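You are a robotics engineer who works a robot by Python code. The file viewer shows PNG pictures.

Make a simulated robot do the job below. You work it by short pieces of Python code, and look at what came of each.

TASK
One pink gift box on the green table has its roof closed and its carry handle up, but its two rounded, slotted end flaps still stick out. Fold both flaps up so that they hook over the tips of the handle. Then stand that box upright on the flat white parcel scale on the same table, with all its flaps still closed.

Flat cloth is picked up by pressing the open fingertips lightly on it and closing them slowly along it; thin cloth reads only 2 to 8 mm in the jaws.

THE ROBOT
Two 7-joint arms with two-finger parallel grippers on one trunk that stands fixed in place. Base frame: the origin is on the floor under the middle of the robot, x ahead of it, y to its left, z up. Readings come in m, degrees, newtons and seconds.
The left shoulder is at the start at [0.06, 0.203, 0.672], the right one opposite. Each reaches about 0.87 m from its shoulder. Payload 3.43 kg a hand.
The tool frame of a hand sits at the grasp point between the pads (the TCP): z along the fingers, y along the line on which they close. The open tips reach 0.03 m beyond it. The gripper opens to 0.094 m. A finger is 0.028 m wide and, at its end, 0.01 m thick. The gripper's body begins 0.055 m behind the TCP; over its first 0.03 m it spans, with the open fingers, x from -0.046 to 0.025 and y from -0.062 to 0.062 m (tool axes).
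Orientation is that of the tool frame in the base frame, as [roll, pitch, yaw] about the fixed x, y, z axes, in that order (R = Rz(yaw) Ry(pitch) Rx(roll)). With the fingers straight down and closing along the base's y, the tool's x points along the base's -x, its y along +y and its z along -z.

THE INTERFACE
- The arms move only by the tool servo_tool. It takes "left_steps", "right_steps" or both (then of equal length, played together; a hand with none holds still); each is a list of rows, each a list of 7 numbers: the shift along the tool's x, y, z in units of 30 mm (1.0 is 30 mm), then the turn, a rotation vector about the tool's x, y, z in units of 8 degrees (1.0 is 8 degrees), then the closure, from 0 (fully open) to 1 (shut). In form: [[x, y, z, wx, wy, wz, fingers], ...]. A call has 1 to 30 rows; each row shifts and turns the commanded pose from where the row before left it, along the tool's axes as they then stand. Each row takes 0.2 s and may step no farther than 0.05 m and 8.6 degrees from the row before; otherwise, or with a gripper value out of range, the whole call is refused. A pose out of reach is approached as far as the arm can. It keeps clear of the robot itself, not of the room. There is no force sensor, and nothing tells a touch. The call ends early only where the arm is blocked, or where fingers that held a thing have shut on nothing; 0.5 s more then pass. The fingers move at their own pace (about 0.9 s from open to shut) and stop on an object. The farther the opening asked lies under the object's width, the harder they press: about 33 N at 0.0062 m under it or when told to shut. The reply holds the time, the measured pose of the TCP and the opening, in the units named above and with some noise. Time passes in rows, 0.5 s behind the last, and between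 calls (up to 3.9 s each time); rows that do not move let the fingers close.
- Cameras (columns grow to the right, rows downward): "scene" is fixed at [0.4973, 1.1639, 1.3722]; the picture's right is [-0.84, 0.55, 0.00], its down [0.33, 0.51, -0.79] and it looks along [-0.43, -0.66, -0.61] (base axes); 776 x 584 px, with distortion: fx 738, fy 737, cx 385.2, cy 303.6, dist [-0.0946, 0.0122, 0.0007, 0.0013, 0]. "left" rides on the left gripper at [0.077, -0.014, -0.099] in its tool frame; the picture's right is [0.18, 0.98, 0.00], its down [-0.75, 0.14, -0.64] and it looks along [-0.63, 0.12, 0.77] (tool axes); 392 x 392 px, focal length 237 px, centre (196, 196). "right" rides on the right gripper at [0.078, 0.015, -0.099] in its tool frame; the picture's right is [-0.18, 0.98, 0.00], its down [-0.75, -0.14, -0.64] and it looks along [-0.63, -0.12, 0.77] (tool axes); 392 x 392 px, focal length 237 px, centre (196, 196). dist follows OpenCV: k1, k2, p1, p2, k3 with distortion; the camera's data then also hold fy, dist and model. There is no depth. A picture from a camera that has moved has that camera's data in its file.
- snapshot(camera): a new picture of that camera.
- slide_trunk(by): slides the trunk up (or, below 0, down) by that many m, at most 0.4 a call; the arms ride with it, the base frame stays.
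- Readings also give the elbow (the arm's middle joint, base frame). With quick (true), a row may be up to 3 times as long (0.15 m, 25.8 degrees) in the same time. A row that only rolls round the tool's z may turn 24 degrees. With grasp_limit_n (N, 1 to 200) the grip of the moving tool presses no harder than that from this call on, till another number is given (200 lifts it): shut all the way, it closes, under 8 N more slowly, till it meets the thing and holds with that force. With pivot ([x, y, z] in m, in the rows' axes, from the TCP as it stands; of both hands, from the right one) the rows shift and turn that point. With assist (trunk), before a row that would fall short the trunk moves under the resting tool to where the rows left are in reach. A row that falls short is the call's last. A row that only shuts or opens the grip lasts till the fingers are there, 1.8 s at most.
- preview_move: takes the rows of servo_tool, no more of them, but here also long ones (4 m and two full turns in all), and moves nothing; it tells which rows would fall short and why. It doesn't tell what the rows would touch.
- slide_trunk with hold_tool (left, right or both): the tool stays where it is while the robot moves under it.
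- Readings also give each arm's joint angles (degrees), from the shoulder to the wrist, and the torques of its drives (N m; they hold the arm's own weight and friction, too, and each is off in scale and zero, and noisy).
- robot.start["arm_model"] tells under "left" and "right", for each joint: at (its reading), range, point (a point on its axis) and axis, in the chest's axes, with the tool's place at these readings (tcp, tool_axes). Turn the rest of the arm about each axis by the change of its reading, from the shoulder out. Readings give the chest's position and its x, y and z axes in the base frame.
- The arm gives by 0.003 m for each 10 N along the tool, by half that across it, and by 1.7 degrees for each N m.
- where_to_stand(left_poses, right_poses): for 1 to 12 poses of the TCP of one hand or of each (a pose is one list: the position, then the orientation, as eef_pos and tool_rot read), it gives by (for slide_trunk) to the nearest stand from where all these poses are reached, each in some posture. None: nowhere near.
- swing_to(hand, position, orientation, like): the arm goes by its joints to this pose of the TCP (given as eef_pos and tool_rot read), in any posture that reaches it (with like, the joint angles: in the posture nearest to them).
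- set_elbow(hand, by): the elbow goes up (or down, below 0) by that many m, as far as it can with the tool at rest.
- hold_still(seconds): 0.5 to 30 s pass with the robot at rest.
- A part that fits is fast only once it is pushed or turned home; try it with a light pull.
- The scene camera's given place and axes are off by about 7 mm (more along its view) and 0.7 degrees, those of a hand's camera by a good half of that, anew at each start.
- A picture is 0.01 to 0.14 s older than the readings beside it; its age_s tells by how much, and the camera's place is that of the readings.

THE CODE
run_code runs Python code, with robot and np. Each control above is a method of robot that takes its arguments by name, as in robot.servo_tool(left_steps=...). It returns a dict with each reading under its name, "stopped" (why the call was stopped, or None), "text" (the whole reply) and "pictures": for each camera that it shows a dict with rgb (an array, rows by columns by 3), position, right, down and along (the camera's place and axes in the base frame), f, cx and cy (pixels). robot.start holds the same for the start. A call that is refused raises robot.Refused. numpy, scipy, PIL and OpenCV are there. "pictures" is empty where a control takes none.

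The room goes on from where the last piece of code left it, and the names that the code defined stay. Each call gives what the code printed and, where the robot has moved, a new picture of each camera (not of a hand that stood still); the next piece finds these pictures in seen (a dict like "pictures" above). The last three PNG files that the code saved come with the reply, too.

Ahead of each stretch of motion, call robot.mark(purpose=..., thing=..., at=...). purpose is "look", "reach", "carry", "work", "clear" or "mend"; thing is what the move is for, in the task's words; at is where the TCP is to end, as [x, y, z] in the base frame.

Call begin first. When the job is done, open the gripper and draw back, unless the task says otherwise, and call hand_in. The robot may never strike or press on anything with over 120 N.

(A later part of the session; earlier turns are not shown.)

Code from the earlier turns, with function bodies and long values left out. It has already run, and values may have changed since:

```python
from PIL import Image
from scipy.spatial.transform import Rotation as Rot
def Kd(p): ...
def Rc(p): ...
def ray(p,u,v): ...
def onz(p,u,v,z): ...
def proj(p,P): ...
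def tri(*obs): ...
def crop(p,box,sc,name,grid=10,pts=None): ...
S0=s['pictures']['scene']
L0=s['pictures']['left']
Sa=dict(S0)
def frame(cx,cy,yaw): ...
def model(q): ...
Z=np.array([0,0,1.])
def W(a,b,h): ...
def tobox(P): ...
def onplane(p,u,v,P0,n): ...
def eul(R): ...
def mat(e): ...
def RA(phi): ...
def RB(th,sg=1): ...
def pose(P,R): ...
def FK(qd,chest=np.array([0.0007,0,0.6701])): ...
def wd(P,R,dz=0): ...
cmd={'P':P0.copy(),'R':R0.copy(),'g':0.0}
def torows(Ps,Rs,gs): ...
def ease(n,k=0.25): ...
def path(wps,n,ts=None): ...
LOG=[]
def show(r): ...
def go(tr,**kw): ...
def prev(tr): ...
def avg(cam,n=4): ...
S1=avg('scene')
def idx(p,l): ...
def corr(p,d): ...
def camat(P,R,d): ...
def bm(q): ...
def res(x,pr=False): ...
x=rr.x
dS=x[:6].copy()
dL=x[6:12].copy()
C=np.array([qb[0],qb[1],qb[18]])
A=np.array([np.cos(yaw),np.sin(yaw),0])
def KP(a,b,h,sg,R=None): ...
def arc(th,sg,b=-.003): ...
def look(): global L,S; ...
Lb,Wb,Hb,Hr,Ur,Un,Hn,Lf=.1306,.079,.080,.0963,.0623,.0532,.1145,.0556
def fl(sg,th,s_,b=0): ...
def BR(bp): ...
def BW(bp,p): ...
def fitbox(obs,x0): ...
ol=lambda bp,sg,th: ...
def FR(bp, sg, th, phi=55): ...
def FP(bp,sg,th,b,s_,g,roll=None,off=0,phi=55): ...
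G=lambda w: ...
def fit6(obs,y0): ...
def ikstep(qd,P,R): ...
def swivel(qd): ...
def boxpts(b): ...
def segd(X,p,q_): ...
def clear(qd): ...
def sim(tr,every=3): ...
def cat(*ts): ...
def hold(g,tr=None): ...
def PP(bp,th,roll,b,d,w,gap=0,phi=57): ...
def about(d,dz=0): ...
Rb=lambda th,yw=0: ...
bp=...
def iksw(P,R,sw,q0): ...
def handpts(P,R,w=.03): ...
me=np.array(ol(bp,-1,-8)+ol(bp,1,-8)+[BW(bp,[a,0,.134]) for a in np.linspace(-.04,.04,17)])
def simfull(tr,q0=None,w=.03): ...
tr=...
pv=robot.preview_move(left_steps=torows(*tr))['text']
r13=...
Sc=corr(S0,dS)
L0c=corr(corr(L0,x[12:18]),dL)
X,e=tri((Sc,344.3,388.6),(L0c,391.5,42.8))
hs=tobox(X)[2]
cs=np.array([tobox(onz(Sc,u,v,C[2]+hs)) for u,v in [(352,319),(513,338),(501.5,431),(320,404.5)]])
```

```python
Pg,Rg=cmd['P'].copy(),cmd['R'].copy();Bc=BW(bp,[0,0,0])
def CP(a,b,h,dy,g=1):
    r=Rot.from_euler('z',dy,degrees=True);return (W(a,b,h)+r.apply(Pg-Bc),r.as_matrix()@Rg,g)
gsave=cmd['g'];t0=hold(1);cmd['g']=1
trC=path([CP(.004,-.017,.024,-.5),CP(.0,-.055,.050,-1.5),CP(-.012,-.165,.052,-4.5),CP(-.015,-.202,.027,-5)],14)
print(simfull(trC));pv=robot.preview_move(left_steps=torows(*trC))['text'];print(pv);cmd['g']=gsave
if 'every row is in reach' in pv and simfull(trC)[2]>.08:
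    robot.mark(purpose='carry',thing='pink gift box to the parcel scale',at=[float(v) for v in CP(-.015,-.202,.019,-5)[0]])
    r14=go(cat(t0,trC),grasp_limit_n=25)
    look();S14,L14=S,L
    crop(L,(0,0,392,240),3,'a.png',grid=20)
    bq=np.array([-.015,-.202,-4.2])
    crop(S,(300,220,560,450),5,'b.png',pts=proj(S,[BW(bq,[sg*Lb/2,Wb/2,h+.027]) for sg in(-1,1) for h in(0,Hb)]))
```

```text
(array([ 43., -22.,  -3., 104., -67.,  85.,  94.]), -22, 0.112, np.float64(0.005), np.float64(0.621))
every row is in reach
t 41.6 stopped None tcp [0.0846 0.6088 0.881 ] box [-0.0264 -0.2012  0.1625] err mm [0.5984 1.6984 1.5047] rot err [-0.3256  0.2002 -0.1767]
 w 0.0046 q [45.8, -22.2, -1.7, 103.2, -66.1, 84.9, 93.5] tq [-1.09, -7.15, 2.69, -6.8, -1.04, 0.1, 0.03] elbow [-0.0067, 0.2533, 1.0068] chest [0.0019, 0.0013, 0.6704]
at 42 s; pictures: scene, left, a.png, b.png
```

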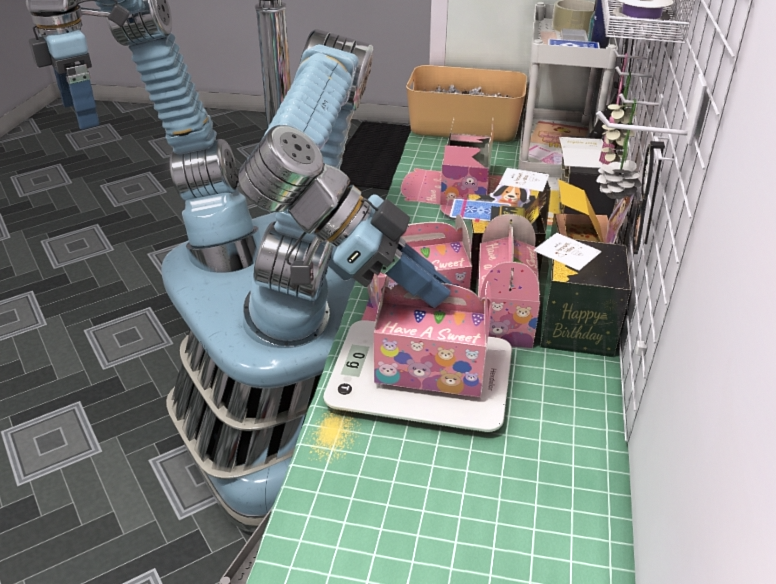

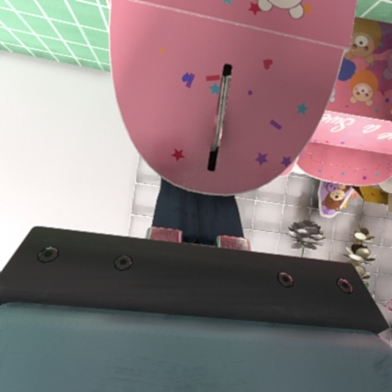

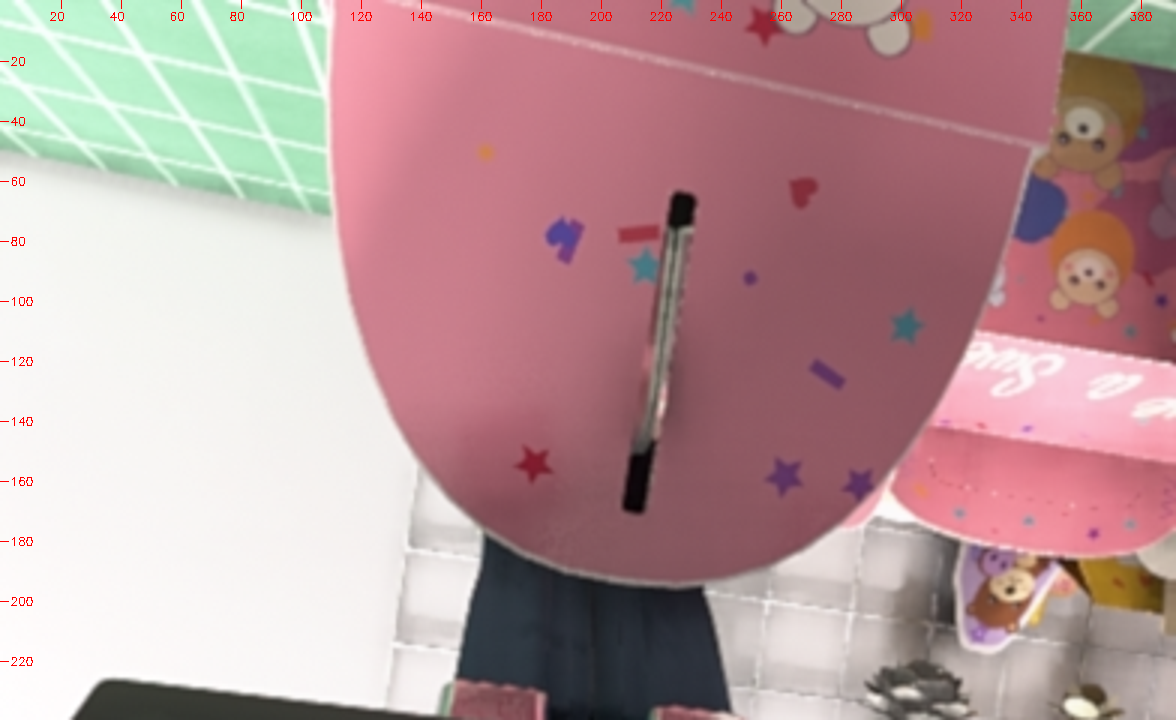

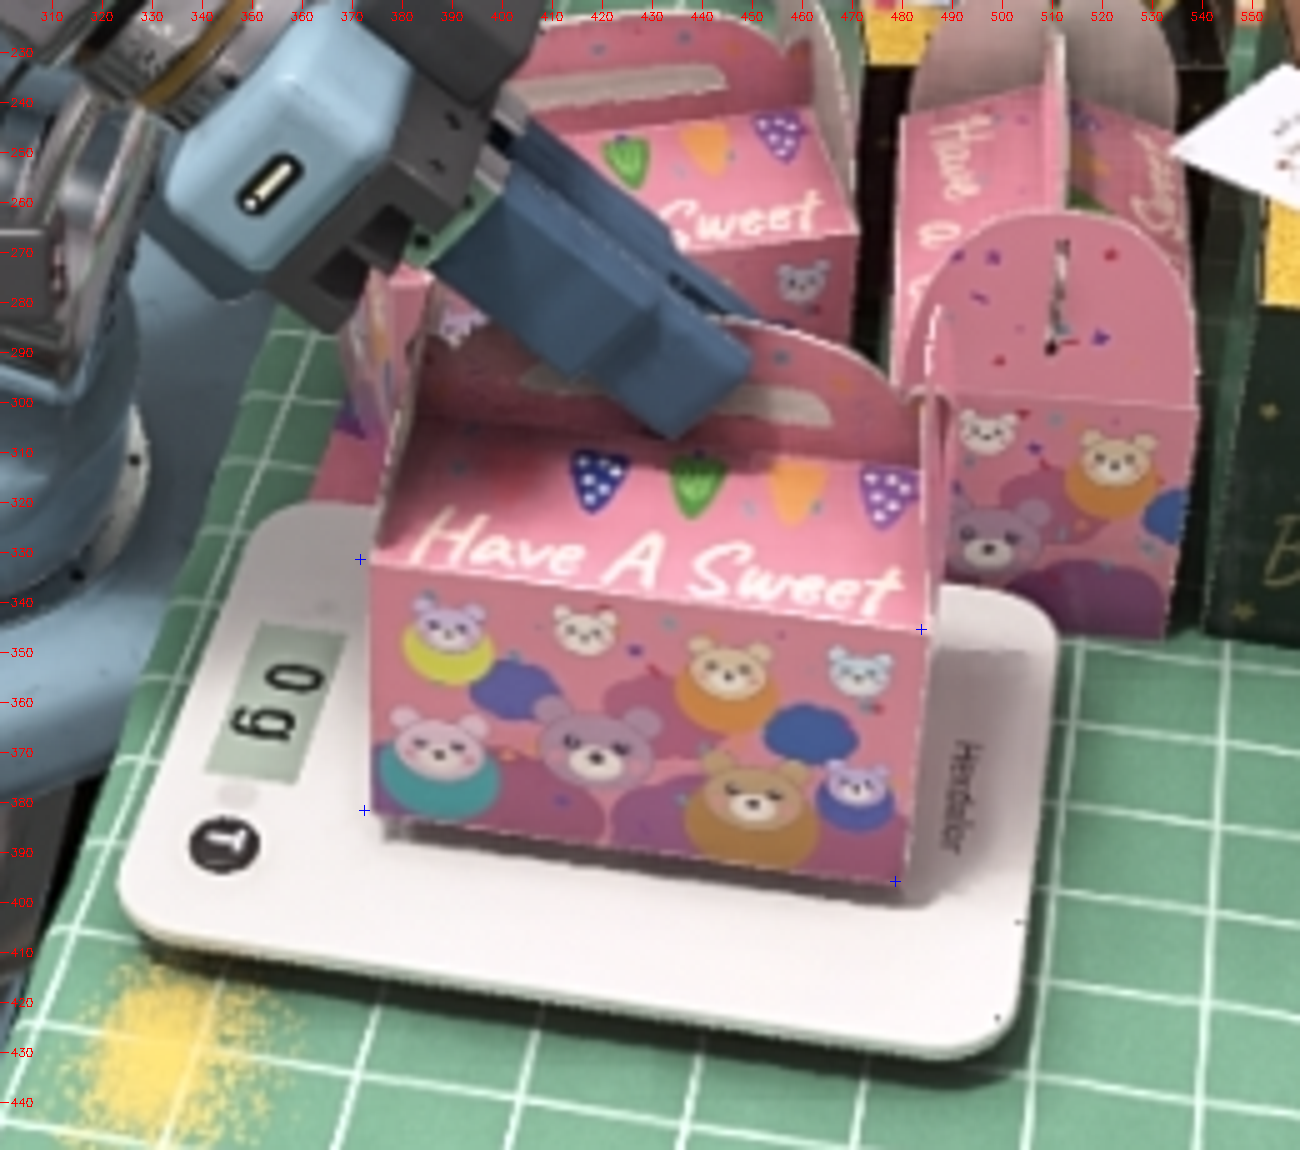

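```python
tr=path([CP(-.015,-.202,.0183,-5)],4)
r15=go(tr)
look()
crop(S,(300,220,560,450),5,'b.png')
```

```text
t 42.8 stopped None tcp [0.0831 0.6079 0.8698] box [-0.0258 -0.2028  0.1513] err mm [ 1.1665  0.044  -0.9953] rot err [0.0255 0.0993 0.255 ]
 w 0.0046 q [45.8, -22.7, -2.1, 105.3, -66.5, 83.6, 94.4] tq [-0.84, -6.95, 2.35, -7.02, -1.02, -0.02, -0.04] elbow [-0.0099, 0.2505, 1.0044] chest [0.0019, 0.0013, 0.6704]
at 43 s; pictures: scene, left, b.png
```

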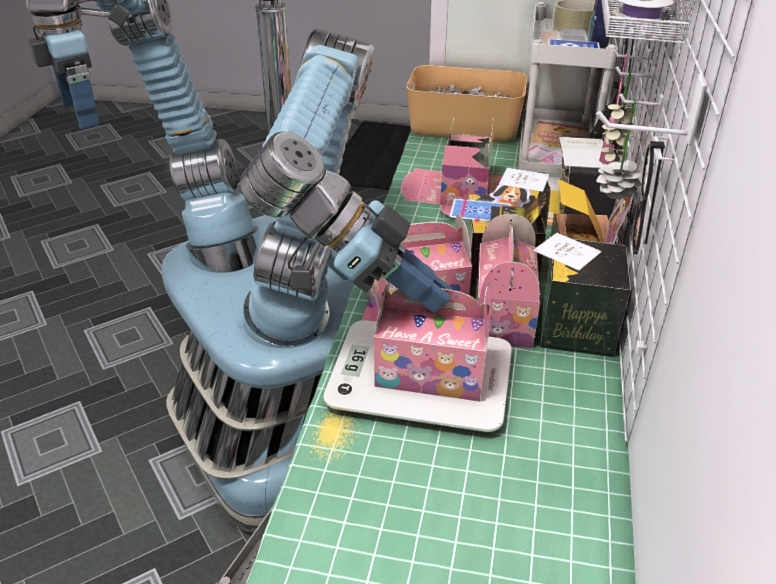

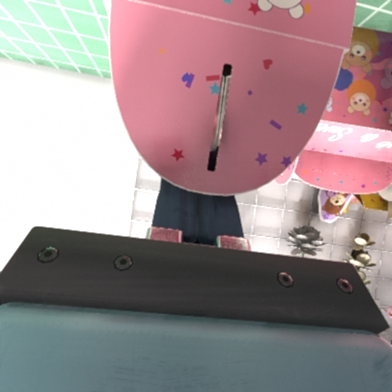

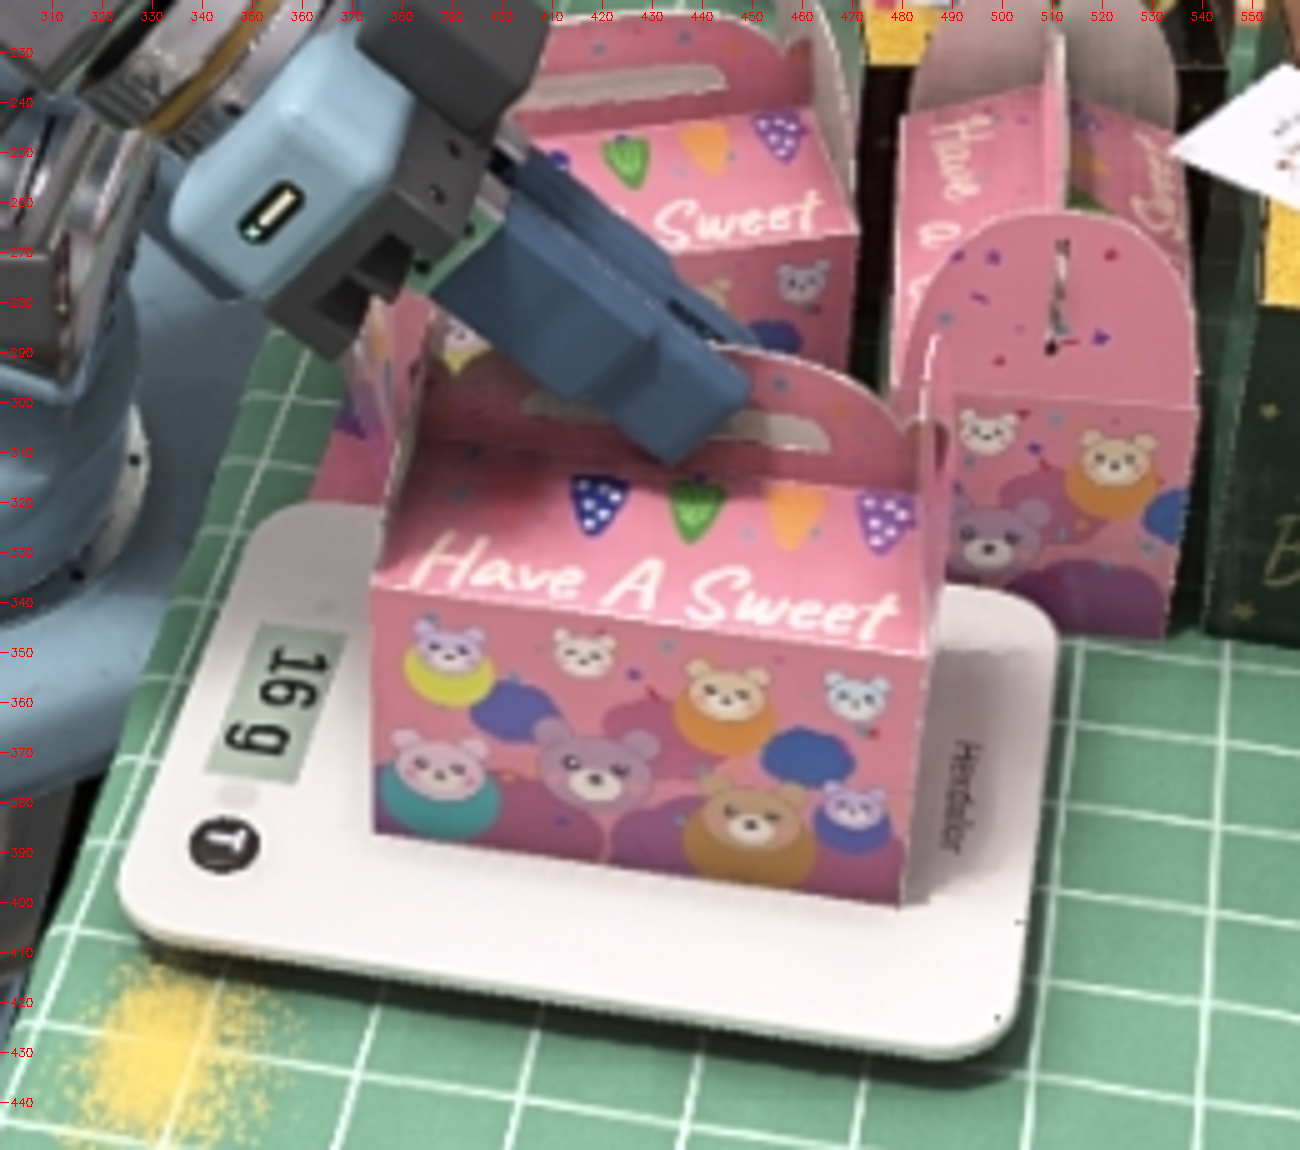

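```python
t0=hold(G(.03));cmd['g']=G(.03)
tr=path([(cmd['P']-.025*A+.05*Z,cmd['R'],G(.07)),(cmd['P']-.09*A+.11*Z,cmd['R'],0)],7)
print(simfull(tr))
robot.mark(purpose='clear',thing='pink gift box on the parcel scale',at=[float(v) for v in tr[0][-1]])
r16=go(cat(t0,tr))
look()
crop(S,(335,270,515,415),7,'a.png')
crop(L,(70,0,330,200),4,'b.png',grid=20)
a_,b_=S['rgb'].astype(float),Sa['rgb'].astype(float);k=np.median(a_[450:,550:620])/np.median(b_[450:,550:620])
Image.fromarray(np.clip(np.abs(a_-b_*k)*3,0,255).astype(np.uint8)).save('c.png')
```

```text
(array([ 44., -17.,  16.,  85., -67., 108.,  89.]), -23, 0.144, np.float64(0.136), np.float64(0.537))
t 45.1 stopped None tcp [0.1537 0.5494 0.9801] box [-0.1175 -0.2021  0.2616] err mm [-0.5183  0.7498 -0.6953] rot err [0.3257 0.     0.2545]
 w 0.0941 q [43.8, -17.8, 15.7, 85.3, -66.7, 107.5, 88.6] tq [-1.54, -6.67, 2.0, -6.28, -1.1, -0.05, -0.03] elbow [0.0141, 0.2655, 1.0081] chest [0.002, 0.0012, 0.6704]
at 45 s; pictures: scene, left, a.png, b.png, c.png
```

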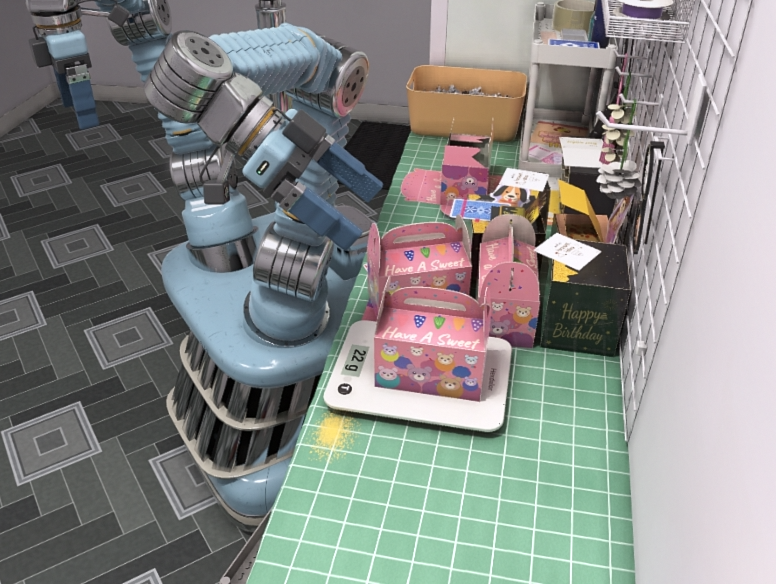

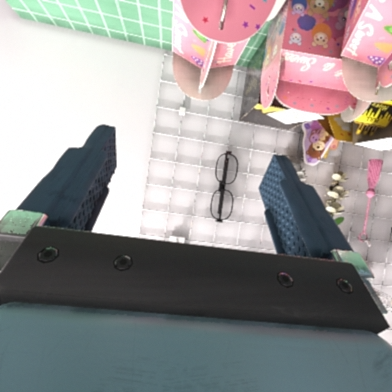

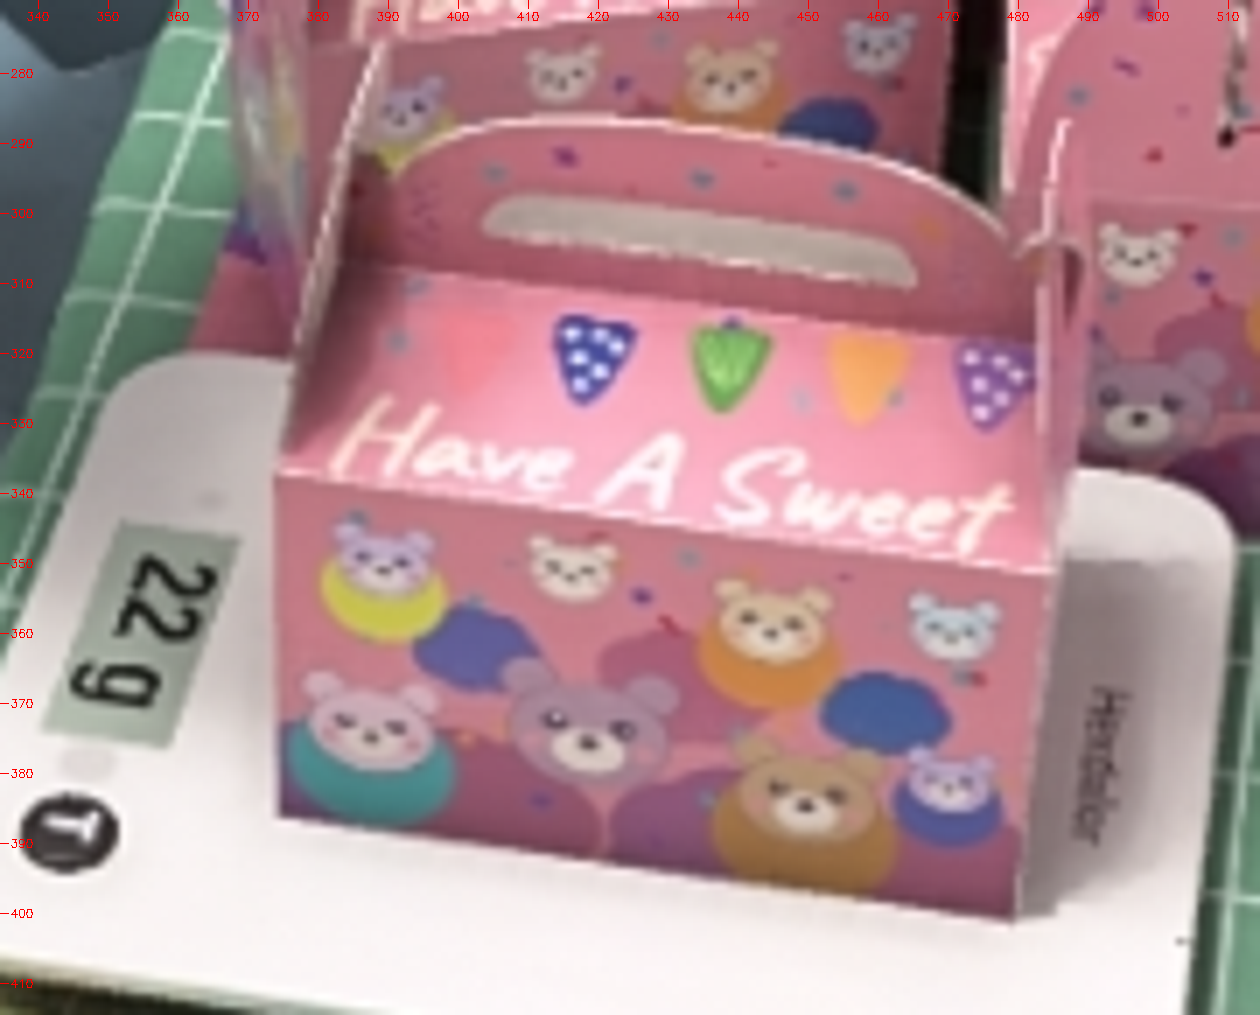

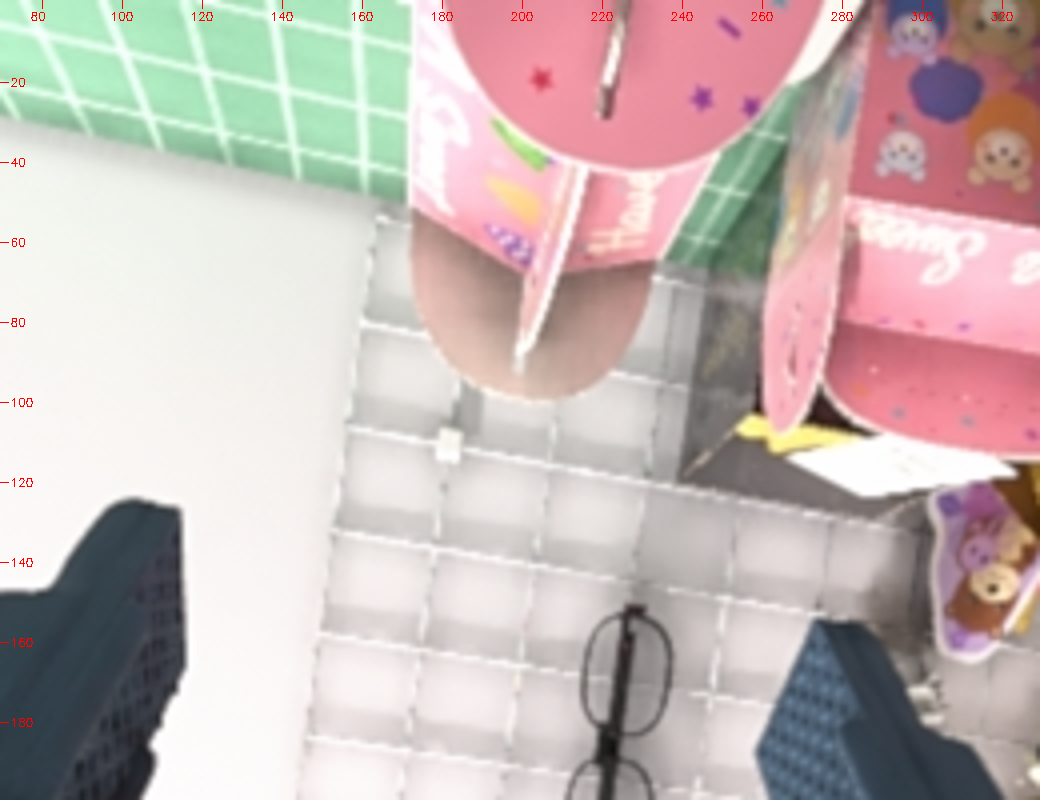

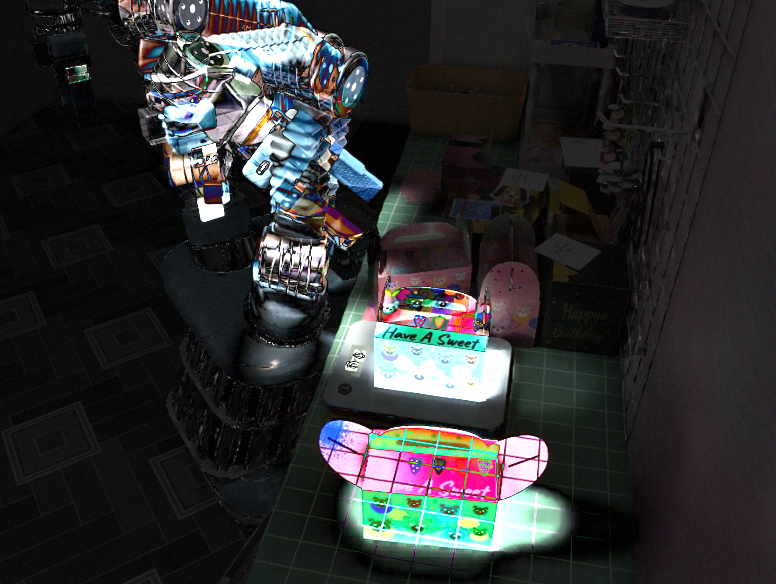

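Request:
hand_in()

```text
Handed in.
```

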